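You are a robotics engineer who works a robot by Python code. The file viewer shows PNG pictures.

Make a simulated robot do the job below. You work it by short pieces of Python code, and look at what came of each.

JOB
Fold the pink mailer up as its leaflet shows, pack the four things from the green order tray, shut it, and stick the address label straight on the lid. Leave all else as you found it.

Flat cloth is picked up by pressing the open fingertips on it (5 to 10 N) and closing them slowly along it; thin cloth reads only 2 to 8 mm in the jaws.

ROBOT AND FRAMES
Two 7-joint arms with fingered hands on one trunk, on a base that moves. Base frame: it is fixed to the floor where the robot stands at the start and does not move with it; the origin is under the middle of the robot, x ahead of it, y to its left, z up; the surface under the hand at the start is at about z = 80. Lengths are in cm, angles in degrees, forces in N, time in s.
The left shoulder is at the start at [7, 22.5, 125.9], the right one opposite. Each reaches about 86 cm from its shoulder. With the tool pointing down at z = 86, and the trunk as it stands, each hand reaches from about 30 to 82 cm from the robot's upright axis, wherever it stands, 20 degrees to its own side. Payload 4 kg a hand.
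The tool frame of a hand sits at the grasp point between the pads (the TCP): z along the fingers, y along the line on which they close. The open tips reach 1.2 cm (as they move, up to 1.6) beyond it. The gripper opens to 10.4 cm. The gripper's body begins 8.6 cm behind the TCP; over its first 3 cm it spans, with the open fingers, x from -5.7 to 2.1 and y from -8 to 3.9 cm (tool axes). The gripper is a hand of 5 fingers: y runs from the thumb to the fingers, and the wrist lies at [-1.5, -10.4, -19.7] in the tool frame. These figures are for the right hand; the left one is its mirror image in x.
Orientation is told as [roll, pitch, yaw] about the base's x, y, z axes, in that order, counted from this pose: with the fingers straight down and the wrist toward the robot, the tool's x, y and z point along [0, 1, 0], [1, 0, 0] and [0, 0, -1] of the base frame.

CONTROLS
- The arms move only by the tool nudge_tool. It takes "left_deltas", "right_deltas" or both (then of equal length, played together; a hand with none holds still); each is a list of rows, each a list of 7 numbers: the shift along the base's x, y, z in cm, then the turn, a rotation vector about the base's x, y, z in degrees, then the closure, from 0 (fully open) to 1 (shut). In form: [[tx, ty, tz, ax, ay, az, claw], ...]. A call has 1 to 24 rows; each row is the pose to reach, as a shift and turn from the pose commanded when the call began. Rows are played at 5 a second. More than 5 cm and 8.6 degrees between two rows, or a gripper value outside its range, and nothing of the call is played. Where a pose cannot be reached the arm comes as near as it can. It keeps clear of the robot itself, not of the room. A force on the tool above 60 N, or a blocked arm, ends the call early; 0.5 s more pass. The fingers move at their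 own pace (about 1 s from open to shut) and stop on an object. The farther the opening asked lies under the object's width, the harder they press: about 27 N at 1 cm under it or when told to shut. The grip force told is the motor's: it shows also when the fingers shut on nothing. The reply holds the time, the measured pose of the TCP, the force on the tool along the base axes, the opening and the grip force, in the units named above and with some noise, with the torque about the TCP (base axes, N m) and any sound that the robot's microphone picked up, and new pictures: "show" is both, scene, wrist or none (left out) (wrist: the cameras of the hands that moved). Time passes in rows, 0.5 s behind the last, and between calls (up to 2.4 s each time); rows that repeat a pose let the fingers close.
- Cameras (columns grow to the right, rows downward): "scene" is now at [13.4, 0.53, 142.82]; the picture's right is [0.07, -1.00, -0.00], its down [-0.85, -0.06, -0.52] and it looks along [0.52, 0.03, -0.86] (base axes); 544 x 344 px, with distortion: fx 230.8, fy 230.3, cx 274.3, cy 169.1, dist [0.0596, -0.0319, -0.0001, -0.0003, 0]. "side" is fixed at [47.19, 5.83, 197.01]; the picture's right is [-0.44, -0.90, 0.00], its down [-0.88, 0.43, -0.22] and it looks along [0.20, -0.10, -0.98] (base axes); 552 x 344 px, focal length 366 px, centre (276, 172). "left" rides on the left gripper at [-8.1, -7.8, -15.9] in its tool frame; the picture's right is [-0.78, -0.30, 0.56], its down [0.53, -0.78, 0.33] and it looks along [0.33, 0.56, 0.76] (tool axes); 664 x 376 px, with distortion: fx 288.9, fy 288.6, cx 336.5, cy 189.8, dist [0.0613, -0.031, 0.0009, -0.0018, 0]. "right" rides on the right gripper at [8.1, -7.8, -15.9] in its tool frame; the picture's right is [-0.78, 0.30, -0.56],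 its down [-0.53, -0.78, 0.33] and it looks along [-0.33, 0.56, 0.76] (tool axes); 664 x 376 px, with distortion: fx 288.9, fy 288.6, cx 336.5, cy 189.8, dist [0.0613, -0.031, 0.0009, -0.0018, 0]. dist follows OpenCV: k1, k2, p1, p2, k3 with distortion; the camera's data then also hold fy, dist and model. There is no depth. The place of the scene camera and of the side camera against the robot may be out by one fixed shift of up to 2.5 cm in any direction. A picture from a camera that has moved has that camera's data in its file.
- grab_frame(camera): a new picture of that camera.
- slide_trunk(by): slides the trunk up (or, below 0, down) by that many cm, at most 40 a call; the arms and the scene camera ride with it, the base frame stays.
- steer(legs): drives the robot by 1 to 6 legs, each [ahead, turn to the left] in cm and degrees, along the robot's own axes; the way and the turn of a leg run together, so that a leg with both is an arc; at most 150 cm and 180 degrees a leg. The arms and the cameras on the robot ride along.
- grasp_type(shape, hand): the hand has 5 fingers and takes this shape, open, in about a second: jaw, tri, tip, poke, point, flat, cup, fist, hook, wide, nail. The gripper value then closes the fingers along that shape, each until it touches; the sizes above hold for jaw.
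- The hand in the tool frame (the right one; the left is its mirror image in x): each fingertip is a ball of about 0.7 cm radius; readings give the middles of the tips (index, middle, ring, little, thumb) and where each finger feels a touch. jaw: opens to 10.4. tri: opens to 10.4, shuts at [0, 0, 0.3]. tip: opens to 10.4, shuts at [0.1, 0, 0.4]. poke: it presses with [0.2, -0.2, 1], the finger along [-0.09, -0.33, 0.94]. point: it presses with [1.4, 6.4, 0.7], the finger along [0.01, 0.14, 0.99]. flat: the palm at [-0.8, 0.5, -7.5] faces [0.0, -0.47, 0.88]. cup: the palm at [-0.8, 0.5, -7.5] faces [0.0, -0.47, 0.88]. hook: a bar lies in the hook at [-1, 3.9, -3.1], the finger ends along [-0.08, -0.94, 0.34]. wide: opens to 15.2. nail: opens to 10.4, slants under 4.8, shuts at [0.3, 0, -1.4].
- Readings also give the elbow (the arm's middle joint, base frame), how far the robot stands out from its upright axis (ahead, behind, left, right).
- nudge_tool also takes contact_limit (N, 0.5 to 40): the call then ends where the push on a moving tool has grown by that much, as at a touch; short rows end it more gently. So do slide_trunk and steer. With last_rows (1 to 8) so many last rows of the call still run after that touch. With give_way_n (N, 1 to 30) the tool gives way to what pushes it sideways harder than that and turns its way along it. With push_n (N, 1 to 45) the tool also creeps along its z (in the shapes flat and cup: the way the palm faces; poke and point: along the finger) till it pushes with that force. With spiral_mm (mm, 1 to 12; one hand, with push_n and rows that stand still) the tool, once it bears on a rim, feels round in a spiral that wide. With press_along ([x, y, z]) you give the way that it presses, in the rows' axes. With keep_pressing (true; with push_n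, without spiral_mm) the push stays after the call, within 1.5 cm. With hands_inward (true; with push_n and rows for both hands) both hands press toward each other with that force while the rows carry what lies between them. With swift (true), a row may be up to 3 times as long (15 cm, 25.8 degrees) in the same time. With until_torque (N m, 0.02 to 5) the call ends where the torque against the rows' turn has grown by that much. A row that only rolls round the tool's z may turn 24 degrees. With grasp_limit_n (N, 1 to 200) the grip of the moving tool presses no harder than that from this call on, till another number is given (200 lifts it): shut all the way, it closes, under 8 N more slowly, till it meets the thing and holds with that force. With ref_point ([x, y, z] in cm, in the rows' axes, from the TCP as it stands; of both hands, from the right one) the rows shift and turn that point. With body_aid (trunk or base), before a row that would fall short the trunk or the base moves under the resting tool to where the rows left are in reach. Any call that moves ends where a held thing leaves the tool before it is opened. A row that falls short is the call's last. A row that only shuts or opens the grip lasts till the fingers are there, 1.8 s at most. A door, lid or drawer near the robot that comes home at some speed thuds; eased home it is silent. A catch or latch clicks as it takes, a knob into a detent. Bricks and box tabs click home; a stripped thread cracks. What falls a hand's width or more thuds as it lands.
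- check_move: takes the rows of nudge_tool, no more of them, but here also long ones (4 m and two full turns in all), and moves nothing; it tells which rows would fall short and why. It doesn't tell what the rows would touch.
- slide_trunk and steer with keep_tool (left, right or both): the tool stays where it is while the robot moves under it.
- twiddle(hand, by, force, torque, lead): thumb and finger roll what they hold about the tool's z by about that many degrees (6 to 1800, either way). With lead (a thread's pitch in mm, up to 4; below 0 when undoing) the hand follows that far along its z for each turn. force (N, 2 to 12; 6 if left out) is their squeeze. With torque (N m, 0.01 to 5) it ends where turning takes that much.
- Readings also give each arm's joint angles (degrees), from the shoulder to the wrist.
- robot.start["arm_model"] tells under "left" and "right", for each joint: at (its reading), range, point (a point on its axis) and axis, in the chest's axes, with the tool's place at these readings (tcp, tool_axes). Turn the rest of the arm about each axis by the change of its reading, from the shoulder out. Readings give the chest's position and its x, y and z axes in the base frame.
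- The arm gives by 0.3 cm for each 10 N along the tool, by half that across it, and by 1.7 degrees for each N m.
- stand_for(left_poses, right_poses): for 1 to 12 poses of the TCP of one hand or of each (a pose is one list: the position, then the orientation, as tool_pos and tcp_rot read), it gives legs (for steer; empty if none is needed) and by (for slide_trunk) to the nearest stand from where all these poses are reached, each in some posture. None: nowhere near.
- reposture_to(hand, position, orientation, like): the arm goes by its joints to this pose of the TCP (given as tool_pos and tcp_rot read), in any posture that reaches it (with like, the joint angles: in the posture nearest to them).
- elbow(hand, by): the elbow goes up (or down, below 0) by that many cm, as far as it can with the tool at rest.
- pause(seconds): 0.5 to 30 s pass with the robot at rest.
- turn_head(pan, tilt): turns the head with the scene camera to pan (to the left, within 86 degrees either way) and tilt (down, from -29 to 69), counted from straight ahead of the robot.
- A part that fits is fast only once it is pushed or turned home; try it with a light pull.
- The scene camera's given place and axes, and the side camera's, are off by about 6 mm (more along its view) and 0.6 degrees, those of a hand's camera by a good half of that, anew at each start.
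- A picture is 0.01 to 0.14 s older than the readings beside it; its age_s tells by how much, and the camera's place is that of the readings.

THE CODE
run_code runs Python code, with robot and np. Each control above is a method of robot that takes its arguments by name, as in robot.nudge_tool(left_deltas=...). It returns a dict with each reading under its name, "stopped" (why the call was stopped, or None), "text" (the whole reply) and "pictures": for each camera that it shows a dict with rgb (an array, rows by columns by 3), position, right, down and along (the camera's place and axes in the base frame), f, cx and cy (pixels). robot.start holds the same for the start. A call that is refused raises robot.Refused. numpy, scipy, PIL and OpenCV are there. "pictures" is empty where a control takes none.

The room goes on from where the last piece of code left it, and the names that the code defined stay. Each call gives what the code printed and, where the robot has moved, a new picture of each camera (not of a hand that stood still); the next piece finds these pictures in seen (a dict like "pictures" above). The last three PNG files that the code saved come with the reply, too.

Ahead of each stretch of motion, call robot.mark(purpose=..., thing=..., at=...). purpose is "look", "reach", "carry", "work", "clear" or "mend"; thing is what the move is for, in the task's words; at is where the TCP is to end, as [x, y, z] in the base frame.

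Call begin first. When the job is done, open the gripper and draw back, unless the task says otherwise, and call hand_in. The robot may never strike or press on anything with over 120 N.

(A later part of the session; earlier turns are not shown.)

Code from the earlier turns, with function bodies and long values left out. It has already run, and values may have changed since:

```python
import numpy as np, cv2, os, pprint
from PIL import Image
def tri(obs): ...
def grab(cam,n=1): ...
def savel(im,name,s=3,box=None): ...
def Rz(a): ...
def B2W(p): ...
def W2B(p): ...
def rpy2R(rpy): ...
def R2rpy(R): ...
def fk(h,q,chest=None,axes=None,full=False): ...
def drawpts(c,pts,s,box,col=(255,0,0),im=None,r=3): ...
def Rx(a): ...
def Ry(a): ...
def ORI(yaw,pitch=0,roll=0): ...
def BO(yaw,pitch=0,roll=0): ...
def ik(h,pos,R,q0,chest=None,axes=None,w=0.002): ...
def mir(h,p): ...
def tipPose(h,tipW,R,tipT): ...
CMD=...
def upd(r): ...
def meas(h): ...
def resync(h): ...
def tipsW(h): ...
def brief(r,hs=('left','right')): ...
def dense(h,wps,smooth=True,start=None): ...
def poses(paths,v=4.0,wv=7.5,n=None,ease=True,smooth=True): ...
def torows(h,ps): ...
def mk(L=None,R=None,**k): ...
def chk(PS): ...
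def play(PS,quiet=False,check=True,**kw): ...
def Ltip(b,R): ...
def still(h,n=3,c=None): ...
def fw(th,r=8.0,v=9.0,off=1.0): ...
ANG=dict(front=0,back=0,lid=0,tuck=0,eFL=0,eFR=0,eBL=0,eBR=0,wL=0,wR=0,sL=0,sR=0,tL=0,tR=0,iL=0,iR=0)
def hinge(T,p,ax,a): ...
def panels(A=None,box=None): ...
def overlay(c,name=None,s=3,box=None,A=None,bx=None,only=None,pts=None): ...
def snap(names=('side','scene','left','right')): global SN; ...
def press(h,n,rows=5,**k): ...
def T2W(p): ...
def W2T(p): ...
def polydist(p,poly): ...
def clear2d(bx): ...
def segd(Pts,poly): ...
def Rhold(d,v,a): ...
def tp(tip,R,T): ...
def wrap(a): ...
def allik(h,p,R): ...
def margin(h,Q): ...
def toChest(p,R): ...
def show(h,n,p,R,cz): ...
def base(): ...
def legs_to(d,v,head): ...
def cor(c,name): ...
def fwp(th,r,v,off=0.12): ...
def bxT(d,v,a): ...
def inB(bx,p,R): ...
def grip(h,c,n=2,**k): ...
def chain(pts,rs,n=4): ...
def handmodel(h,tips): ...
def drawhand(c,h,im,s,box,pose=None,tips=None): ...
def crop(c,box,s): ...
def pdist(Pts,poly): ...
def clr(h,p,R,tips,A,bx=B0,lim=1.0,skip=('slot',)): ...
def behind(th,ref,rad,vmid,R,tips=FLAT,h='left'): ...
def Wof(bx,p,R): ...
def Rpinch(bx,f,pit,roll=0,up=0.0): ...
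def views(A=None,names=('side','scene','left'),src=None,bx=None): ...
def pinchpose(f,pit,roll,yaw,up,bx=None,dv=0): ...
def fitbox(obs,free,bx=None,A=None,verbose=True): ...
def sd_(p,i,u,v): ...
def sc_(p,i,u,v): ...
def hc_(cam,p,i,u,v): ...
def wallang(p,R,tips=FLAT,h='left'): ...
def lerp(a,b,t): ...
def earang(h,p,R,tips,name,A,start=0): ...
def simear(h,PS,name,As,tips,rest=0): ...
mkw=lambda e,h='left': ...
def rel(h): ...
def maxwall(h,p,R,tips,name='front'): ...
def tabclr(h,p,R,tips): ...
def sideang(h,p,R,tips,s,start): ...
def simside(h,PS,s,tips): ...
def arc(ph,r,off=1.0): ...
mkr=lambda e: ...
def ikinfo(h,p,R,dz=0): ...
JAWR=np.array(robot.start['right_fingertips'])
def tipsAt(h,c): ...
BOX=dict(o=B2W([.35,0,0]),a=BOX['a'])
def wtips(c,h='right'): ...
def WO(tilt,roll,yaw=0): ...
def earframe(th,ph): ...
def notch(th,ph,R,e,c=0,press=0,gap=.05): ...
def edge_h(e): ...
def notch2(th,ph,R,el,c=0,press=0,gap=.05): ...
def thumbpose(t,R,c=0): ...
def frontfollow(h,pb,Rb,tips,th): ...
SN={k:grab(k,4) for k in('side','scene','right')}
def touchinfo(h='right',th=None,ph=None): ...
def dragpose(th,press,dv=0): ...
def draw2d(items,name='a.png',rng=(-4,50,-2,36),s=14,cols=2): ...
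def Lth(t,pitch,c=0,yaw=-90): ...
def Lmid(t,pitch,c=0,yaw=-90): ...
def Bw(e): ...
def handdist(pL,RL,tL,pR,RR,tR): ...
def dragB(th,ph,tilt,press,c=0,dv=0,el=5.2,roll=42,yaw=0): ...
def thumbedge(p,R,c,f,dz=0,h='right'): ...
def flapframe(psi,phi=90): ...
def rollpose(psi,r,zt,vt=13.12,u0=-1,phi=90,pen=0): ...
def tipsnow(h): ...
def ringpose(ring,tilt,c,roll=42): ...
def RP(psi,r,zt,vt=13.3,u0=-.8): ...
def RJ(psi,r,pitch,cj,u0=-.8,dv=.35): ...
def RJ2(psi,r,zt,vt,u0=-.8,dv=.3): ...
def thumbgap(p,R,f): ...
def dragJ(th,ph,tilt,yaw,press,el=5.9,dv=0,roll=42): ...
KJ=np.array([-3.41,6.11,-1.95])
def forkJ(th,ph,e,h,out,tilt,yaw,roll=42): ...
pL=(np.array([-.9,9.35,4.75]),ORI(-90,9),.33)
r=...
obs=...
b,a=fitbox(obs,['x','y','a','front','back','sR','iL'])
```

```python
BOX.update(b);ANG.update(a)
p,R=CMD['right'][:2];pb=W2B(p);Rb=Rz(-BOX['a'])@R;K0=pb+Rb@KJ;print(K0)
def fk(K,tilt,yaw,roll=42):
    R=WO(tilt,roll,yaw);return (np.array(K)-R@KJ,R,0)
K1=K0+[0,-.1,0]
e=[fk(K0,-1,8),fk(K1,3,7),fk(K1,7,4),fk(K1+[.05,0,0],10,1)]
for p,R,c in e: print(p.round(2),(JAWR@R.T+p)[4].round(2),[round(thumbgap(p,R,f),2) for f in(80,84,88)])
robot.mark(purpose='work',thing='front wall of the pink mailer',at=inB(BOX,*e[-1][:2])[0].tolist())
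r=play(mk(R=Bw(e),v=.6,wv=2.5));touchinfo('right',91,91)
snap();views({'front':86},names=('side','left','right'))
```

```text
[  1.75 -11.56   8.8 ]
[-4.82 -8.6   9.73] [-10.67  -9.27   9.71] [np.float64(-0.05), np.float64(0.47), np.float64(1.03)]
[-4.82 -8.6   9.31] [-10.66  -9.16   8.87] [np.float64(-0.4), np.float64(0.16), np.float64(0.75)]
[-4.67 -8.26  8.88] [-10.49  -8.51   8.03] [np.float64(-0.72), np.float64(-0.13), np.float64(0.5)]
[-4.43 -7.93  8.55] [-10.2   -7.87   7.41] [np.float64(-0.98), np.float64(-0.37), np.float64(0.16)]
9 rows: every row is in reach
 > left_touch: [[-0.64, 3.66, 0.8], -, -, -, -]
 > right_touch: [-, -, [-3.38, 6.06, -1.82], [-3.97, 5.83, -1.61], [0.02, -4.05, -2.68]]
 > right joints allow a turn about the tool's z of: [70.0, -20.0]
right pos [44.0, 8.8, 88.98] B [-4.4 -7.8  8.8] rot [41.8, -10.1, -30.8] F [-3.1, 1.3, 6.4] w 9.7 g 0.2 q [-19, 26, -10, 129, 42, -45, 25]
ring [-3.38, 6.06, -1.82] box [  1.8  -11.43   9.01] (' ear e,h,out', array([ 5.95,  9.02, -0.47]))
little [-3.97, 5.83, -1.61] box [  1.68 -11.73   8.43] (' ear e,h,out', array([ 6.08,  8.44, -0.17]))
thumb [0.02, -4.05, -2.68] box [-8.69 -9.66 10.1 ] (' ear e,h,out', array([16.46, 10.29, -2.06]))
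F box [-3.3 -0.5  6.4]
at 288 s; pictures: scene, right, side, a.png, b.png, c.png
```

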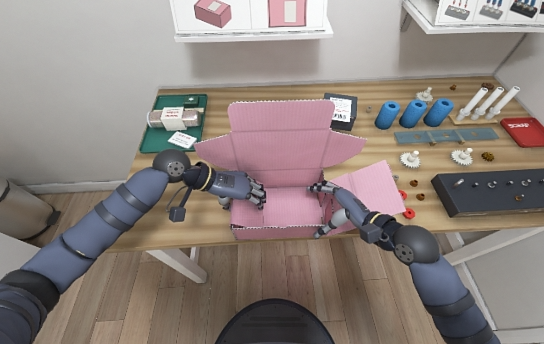

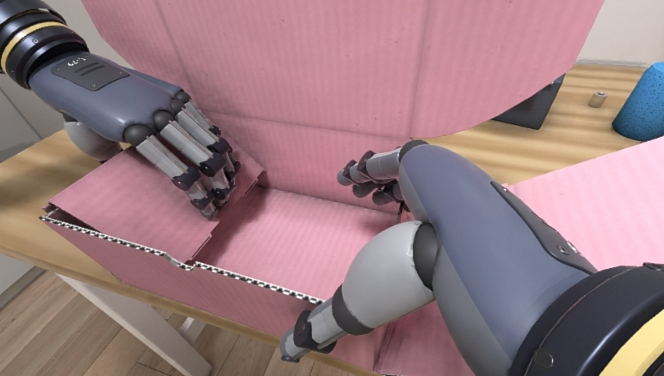

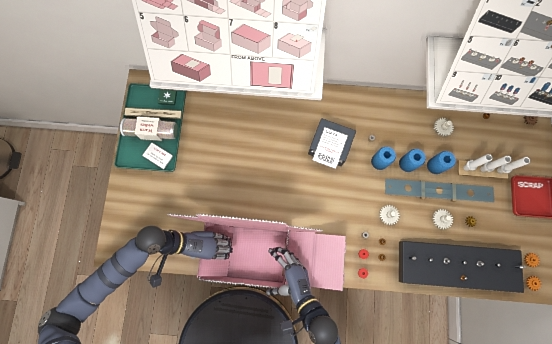

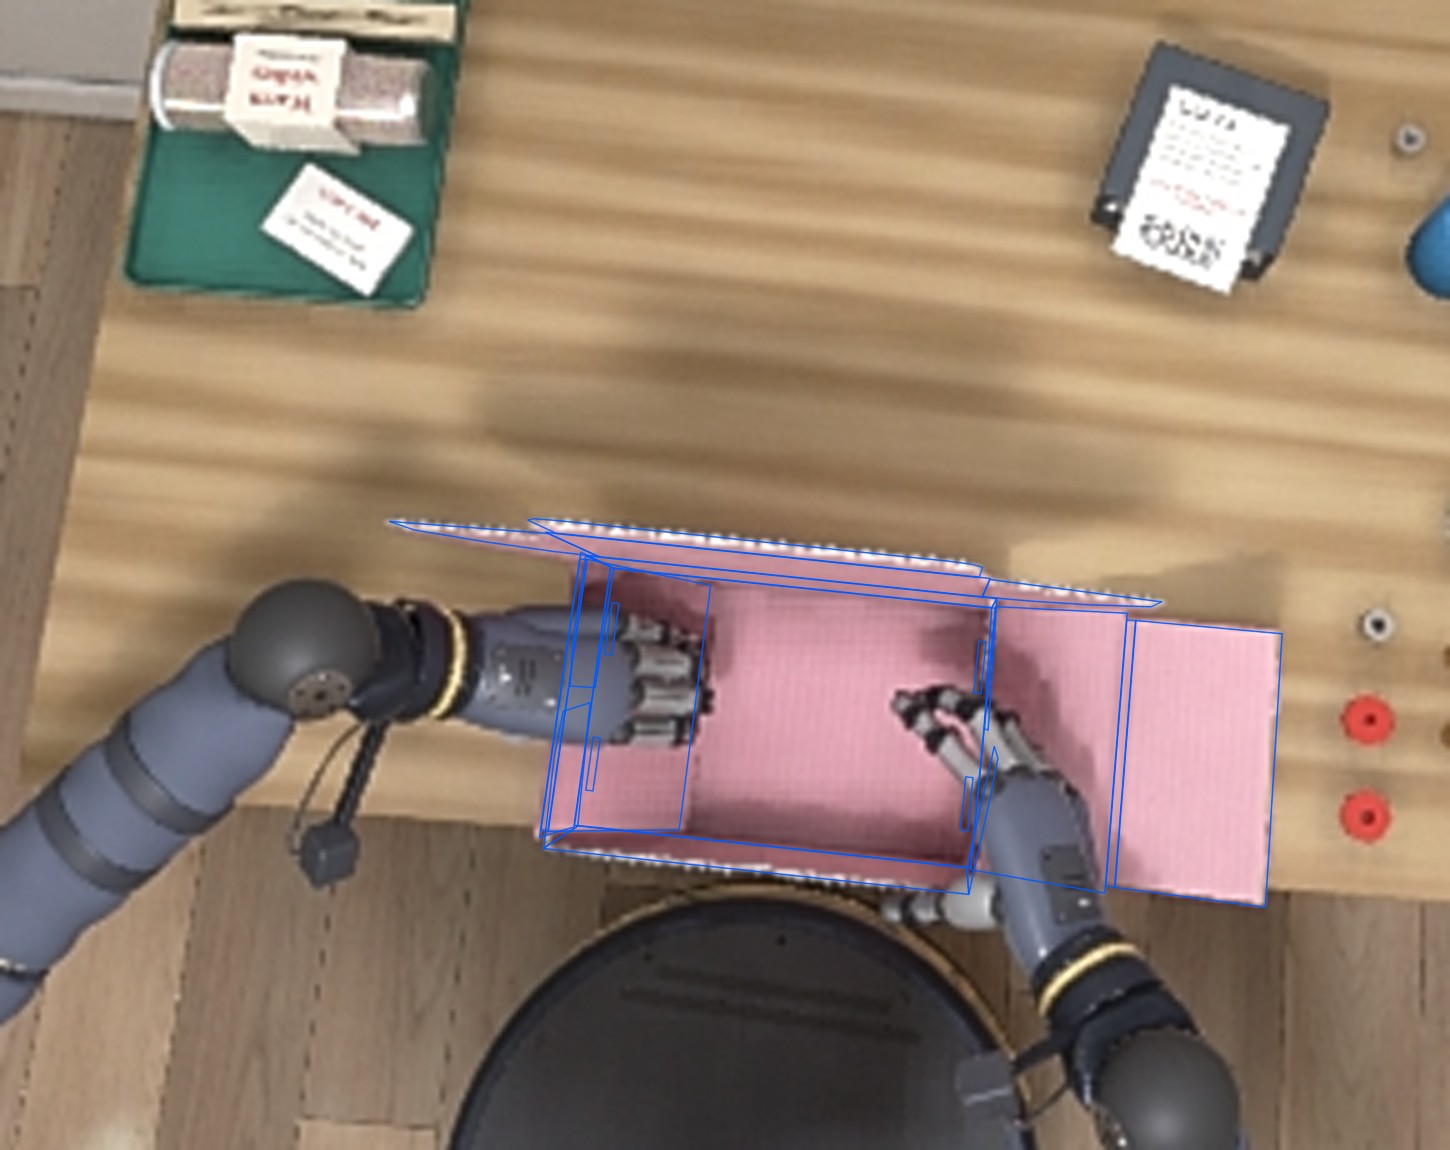

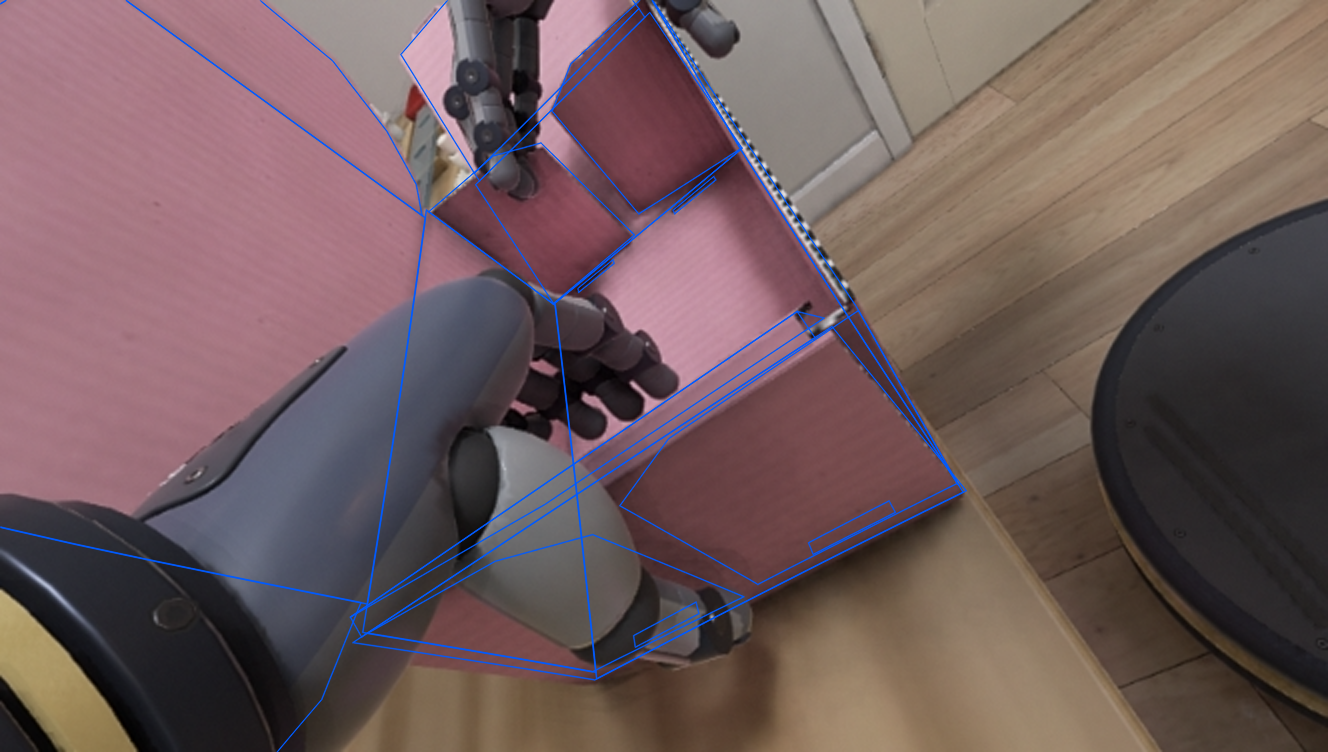

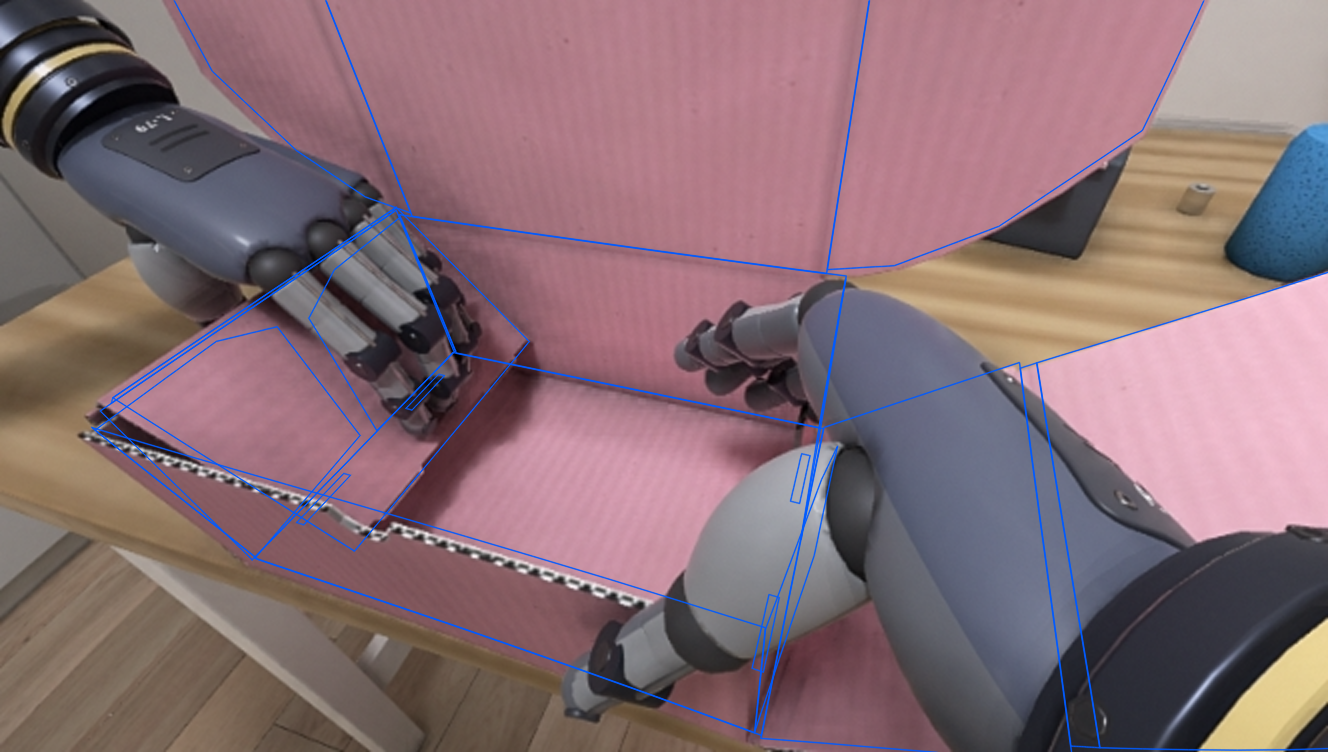

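```python
e=[fk(K1+[.05,0,-.08],12.5,-2)]
print([round(thumbgap(*e[0][:2],f),2) for f in(84,88,90)])
robot.mark(purpose='work',thing='front wall of the pink mailer',at=inB(BOX,*e[-1][:2])[0].tolist())
r=play(mk(R=Bw(e),v=.6,wv=2));touchinfo('right',91,91)
print(rel('left')[0],W2B(CMD['left'][0]))
print((Rz(-BOX['a'])@(tipsnow('left')-BOX['o']).T).T.round(2))
snap();views({'front':88},names=('left','right'))
```

```text
[np.float64(-0.7), np.float64(-0.15), np.float64(0.14)]
4 rows: every row is in reach
 > left_touch: [[-0.57, 3.61, 0.63], -, -, -, -]
 > right_touch: [-, -, [-3.34, 6.28, -1.88], [-3.93, 5.69, -1.68], [0.15, -3.87, -3.24]]
 > right joints allow a turn about the tool's z of: [40.0, -20.0]
right pos [44.06, 8.93, 88.57] B [-4.4 -7.7  8.4] rot [41.6, -13.0, -33.5] F [-0.2, 0.5, 6.8] w 10.14 g 0.1 q [-22, 22, -10, 130, 38, -42, 24]
ring [-3.34, 6.28, -1.88] box [  1.79 -11.59   9.04] (' ear e,h,out', array([ 5.96,  9.05, -0.31]))
little [-3.93, 5.69, -1.68] box [  1.32 -11.88   8.38] (' ear e,h,out', array([ 6.43,  8.4 , -0.  ]))
thumb [0.15, -3.87, -3.24] box [-8.8  -9.58 10.01] (' ear e,h,out', array([16.57, 10.2 , -2.14]))
F box [-0.4  0.3  6.8]
[-0.78  9.93  4.95] [-0.8   9.92  4.75]
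[[-1.35  5.82  5.29]
 [ 0.28  5.6   5.27]
 [ 1.89  5.78  5.64]
 [ 3.37  5.77  6.91]
 [-0.73 14.22  4.  ]]
at 289 s; pictures: scene, right, side, a.png, b.png
```

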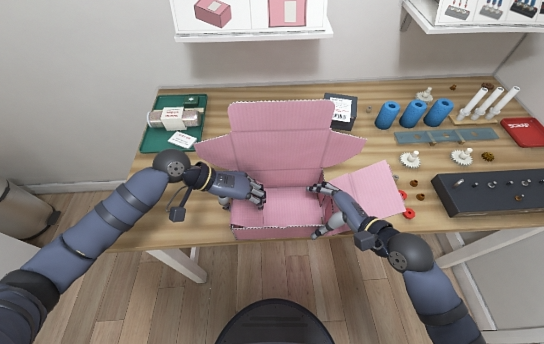

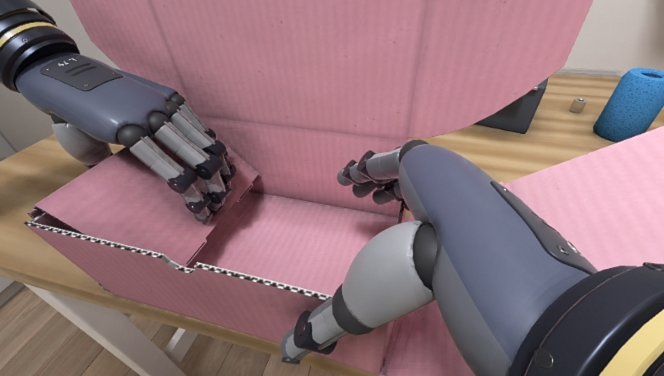

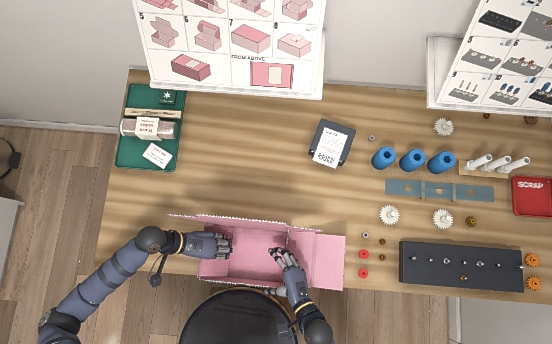

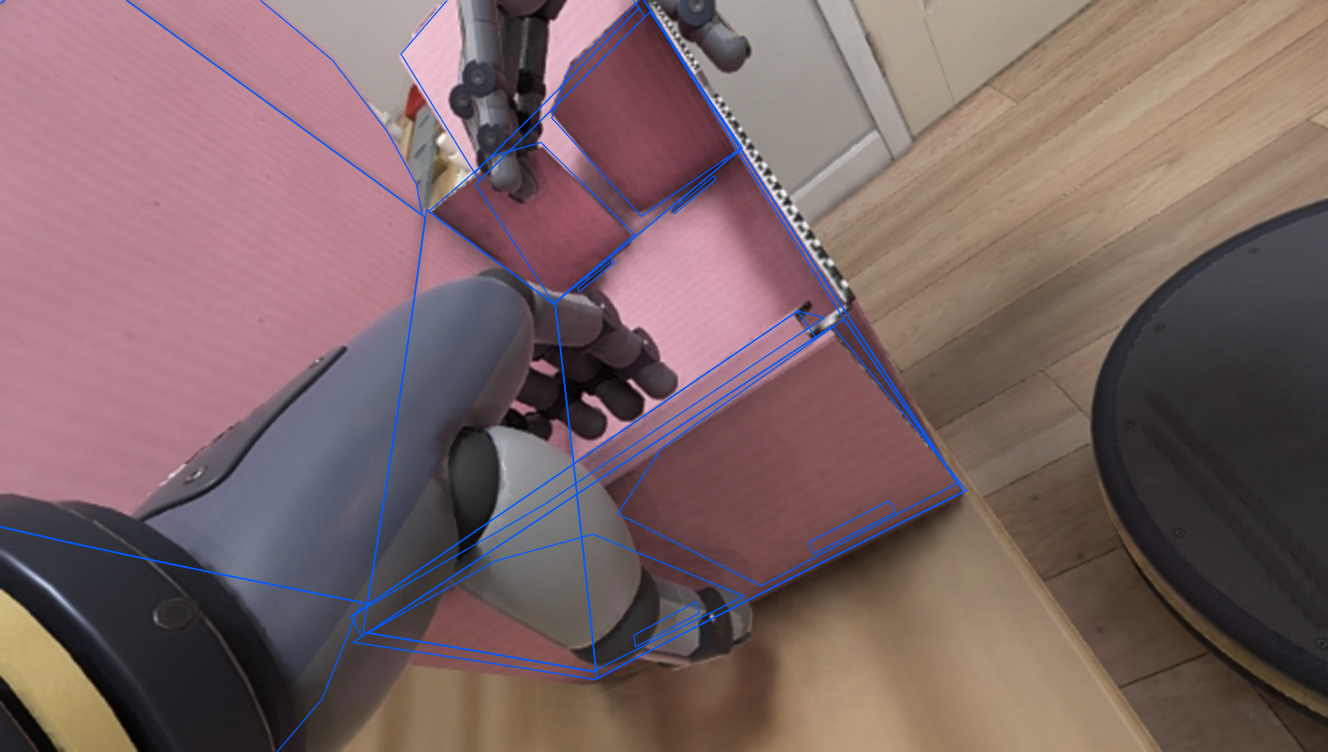

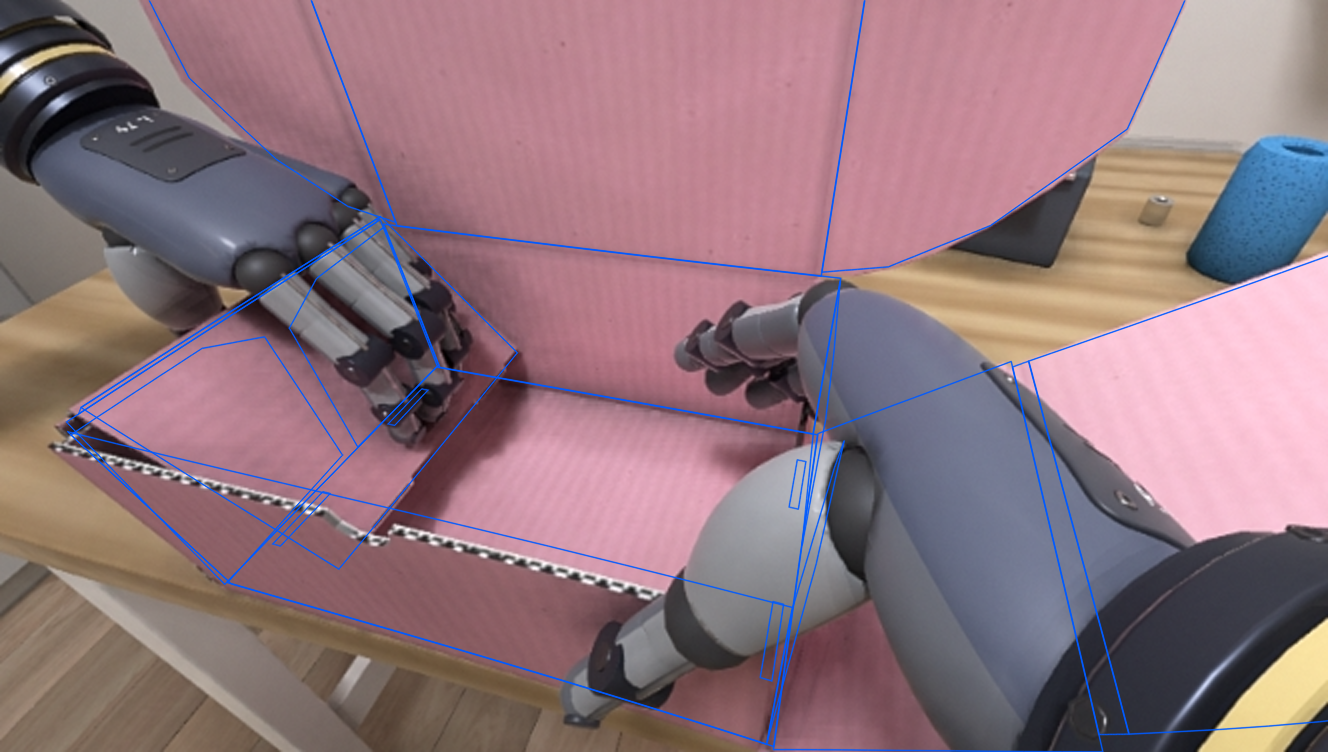

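```python
cs=list(np.arange(.33,.86,.043))+[.9,1,1]
rows=[]
for c in cs:
    cc=min(c,.83);f=(cc-.33)/.5
    rows.append((np.array([-.85,9.85+f*2.3,4.75-.4*f]),ORI(-90,9-3*f),float(c)))
robot.mark(purpose='work',thing='left inner flap of the pink mailer',at=inB(BOX,*rows[-1][:2])[0].tolist())
r=play({'left':Bw(rows)},grasp_limit_n=200);print(r['text'][-600:] if 'click' in r['text'] else 'no click')
print((Rz(-BOX['a'])@(tipsnow('left')-BOX['o']).T).T.round(2));touchinfo('left');touchinfo('right',91,91)
snap();views({'front':87,'tL':90,'iL':90},names=('scene','left','right'))
```

```text
16 rows: every row is in reach
 > left_mean force: [0.16, 1.61, 0.12]
 > left_touch: [[-0.48, 0.58, 0.36], [1.12, 0.66, 0.23], [2.8, 0.63, -0.05], [4.32, 0.7, -1.3], [0.08, -0.32, 0.2]]
 > right_mean force: [-0.1, 0.19, 5.59]
 > right_touch: [-, -, [-3.39, 6.07, -1.91], [-4.03, 5.7, -1.62], -]
 > left joints allow a turn about the tool's z of: [160.0, -140.0]
left pos [57.57, 23.91, 84.48] B [-0.8 12.2  4.3] rot [0.1, -5.9, -122.0] F [0.7, 1.7, -0.6] w 0.95 g 27.0 q [22, 39, -39, 106, 76, -69, -50]
no click
[[-1.35 11.15  4.15]
 [ 0.27 11.05  4.22]
 [ 1.95 11.09  4.46]
 [ 3.45 11.15  5.6 ]
 [-0.81 12.95  4.1 ]]
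index [-0.48, 0.58, 0.36] box [-1.31 11.58  4.03] 
middle [1.12, 0.66, 0.23] box [ 0.29 11.51  4.17] 
ring [2.8, 0.63, -0.05] box [ 1.97 11.56  4.45] 
little [4.32, 0.7, -1.3] box [ 3.48 11.62  5.7 ] 
thumb [0.08, -0.32, 0.2] box [-0.75 12.49  4.1 ] 
F box [-0.3  1.8 -0.6]
ring [-3.39, 6.07, -1.91] box [  1.61 -11.59   8.93] (' ear e,h,out', array([ 6.14,  8.94, -0.3 ]))
little [-4.03, 5.7, -1.62] box [  1.38 -11.87   8.23] (' ear e,h,out', array([ 6.38,  8.24, -0.02]))
F box [-1.1 -0.1  5.4]
at 294 s; pictures: scene, right, left, side, a.png, b.png, c.png
```

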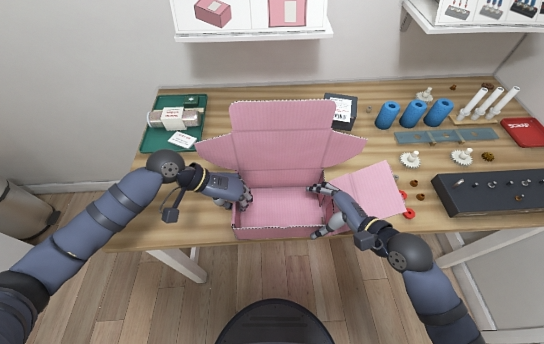

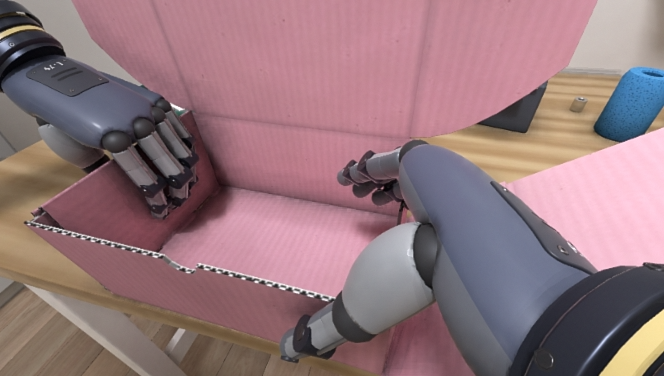

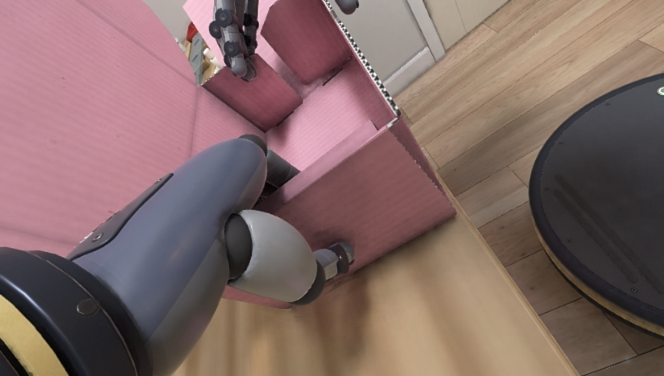

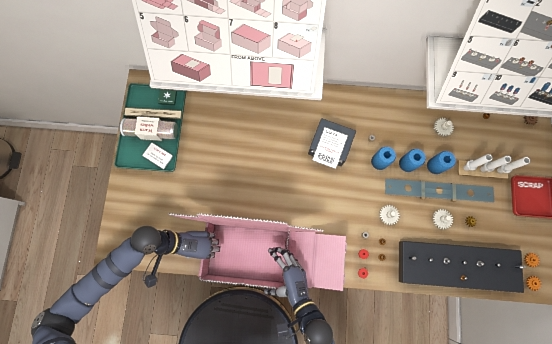

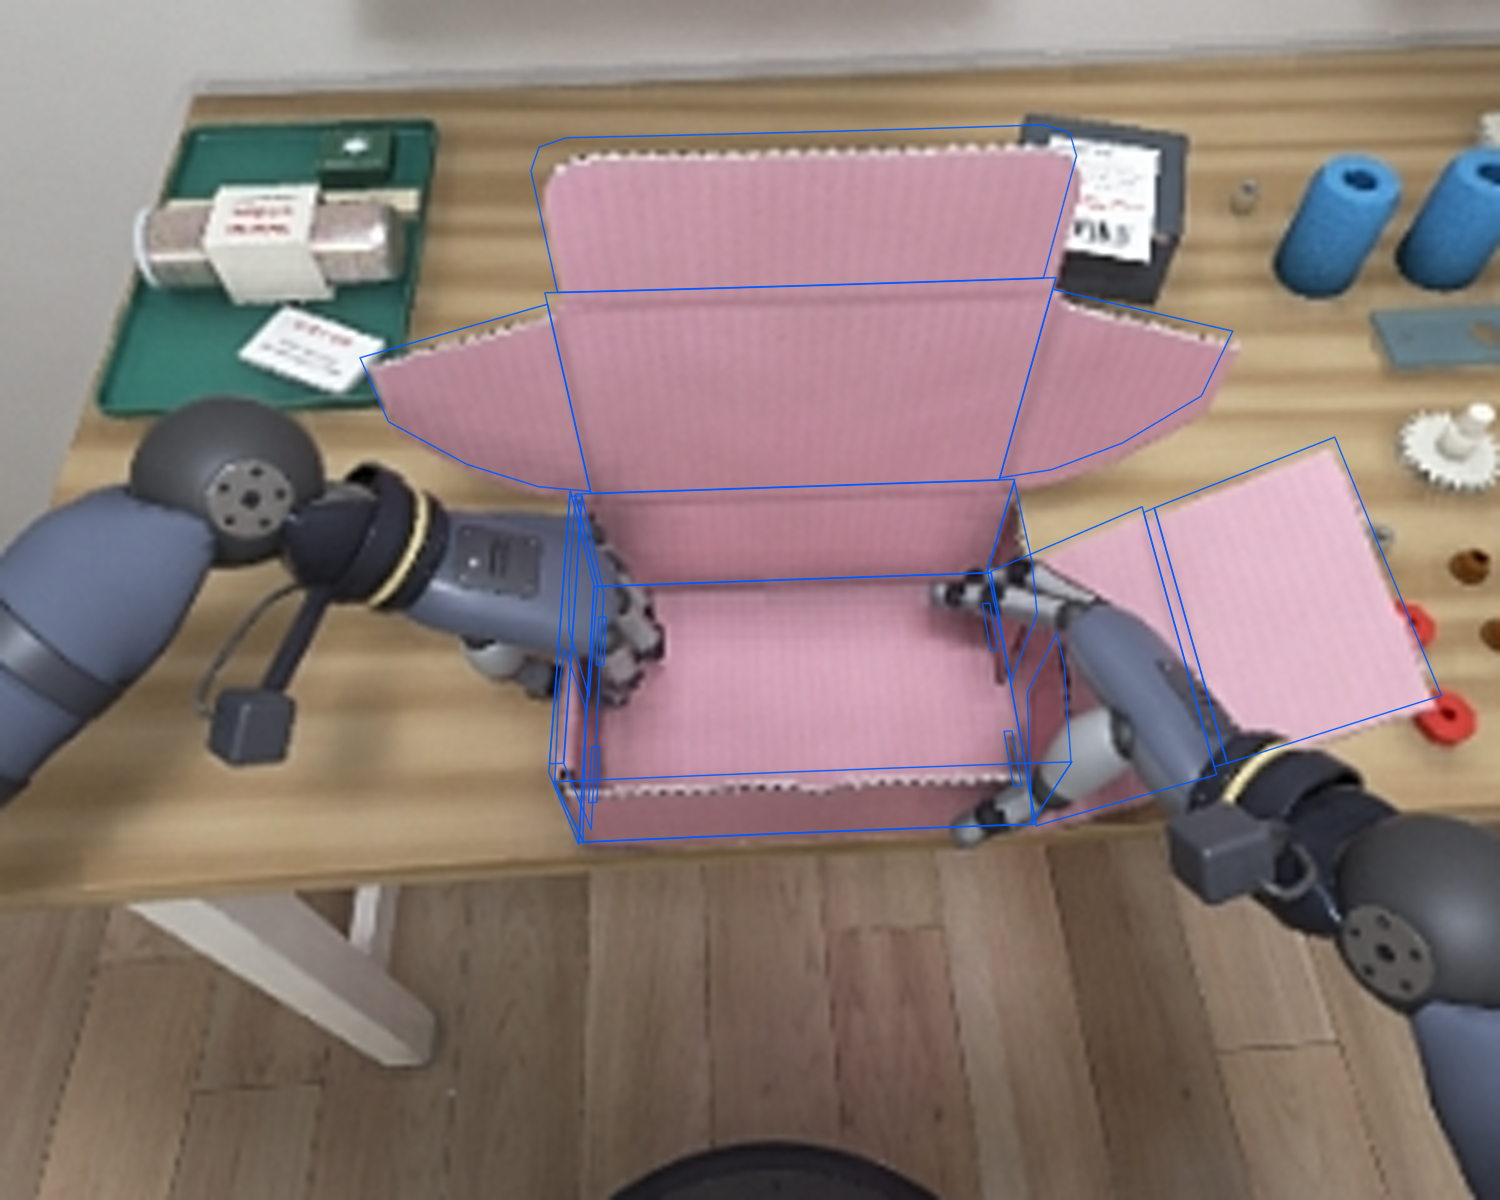

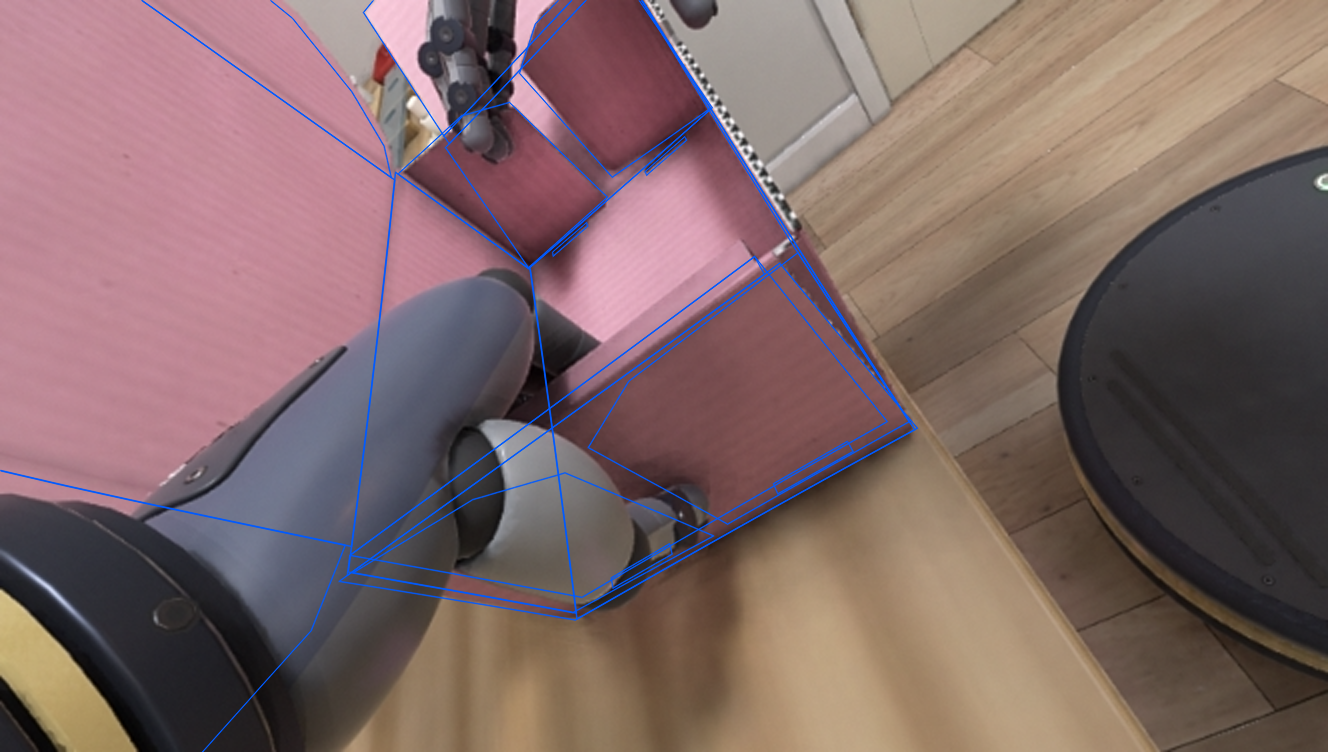

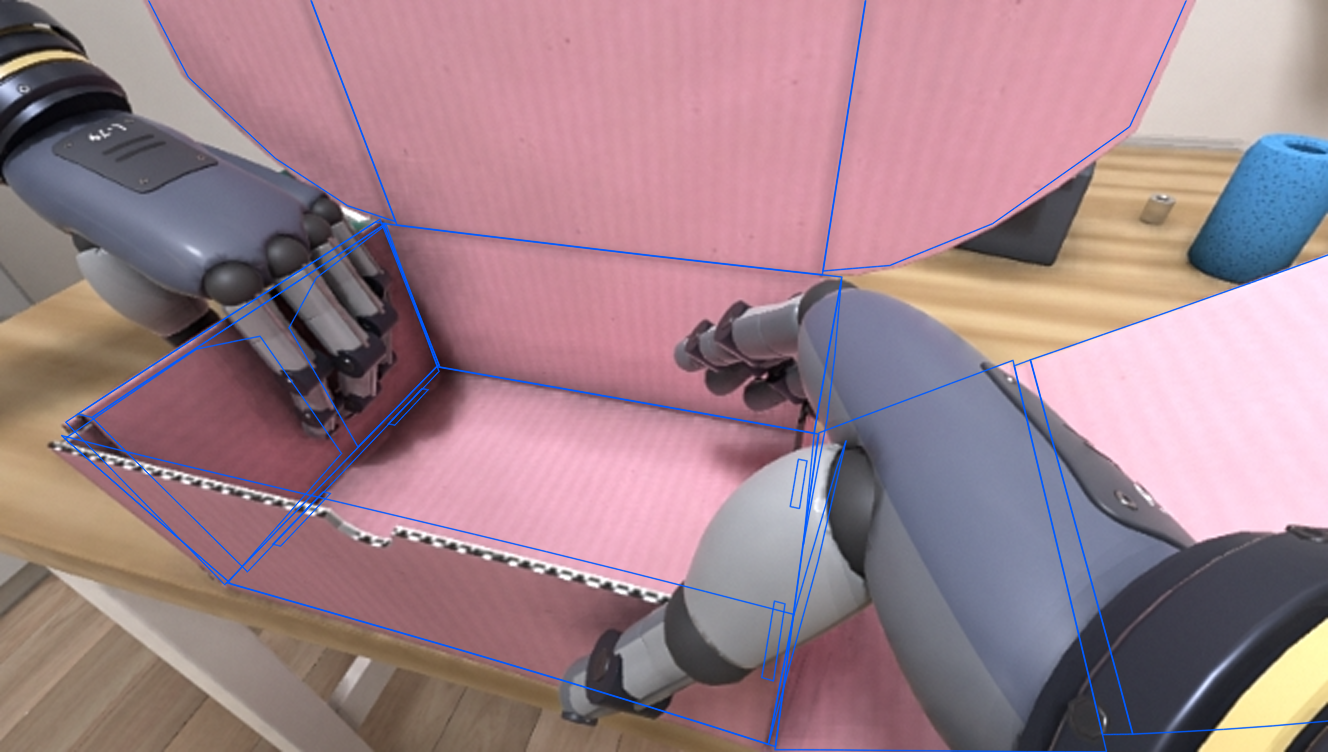

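```python
print(r['text']);print(list(r.keys()))
c=grab('right',6);Image.fromarray(cv2.resize(c['rgb'][130:320,10:260],None,fx=5,fy=5,interpolation=cv2.INTER_CUBIC)).save('a.png')
c=grab('left',6);Image.fromarray(cv2.resize(c['rgb'][80:330,250:480],None,fx=5,fy=5,interpolation=cv2.INTER_CUBIC)).save('b.png')
c=grab('side',6);Image.fromarray(cv2.resize(c['rgb'][205:300,180:300],None,fx=10,fy=10,interpolation=cv2.INTER_CUBIC)).save('c.png')
```

```text
time: 293.3
left_tool_pos: [57.57, 23.91, 84.48]
left_tcp_rot: [0.1, -5.9, -122.0]
left_wrist_force: [0.7, 1.7, -0.6]
left_mean force: [0.16, 1.61, 0.12]
left_moment: [0.06, 0.04, -0.13]
left_gripper_width: 0.95
left_grasp_force: 27.0
left_shape: jaw
left_fingertips: [[-0.51, 1.02, 0.29], [1.11, 1.12, 0.23], [2.79, 1.1, -0.01], [4.29, 1.15, -1.15], [0.02, -0.78, 0.15]]
left_touch: [[-0.48, 0.58, 0.36], [1.12, 0.66, 0.23], [2.8, 0.63, -0.05], [4.32, 0.7, -1.3], [0.08, -0.32, 0.2]]
left_joint angles: [22.5, 38.7, -39.2, 106.5, 76.2, -68.8, -50.5]
left_elbow: [56.34, 63.1, 100.3]
right_tool_pos: [44.11, 8.96, 88.53]
right_tcp_rot: [41.6, -12.9, -33.5]
right_wrist_force: [-1.0, 0.5, 5.4]
right_mean force: [-0.1, 0.19, 5.59]
right_moment: [-0.39, -0.16, -0.07]
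right_gripper_width: 9.51
right_grasp_force: 0.1
right_shape: jaw
right_fingertips: [[0.61, 5.81, 0.33], [-1.16, 5.93, 0.35], [-2.86, 5.96, 0.01], [-4.37, 5.68, -1.9], [-0.01, -5.81, 0.06]]
right_touch: [-, -, [-3.39, 6.07, -1.91], [-4.03, 5.7, -1.62], -]
right_joint angles: [-21.8, 22.4, -10.1, 129.4, 37.5, -41.7, 24.0]
right_elbow: [-4.57, 11.51, 94.5]
left joints allow a turn about the tool's z of: [160.0, -140.0]
trunk travel left (down, up): [-73.5, 20.5]
robot x, y, heading: [17.04, 38.61, -34.4]
stands out: [48.1, 27.0, 50.2, 41.5]
chest position: [17.04, 38.76, 123.93]
chest axes: [[0.8262, -0.5634, 0.0006], [0.5634, 0.8262, -0.0004], [-0.0003, 0.0007, 1.0]]
head pan, tilt: [0.1, 55.0]
['stopped', 'text', 'time', 'left_tool_pos', 'left_tcp_rot', 'left_wrist_force', 'left_mean force', 'left_moment', 'left_gripper_width', 'left_grasp_force', 'left_shape', 'left_fingertips', 'left_touch', 'left_joint angles', 'left_elbow', 'right_tool_pos', 'right_tcp_rot', 'right_wrist_force', 'right_mean force', 'right_moment', 'right_gripper_width', 'right_grasp_force', 'right_shape', 'right_fingertips', 'right_touch', 'right_joint angles', 'right_elbow', "left joints allow a turn about the tool's z of", 'trunk travel left (down, up)', 'robot x, y, heading', 'stands out', 'chest position', 'chest axes', 'head pan, tilt', 'pictures']
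at 300 s; pictures: a.png, b.png, c.png
```

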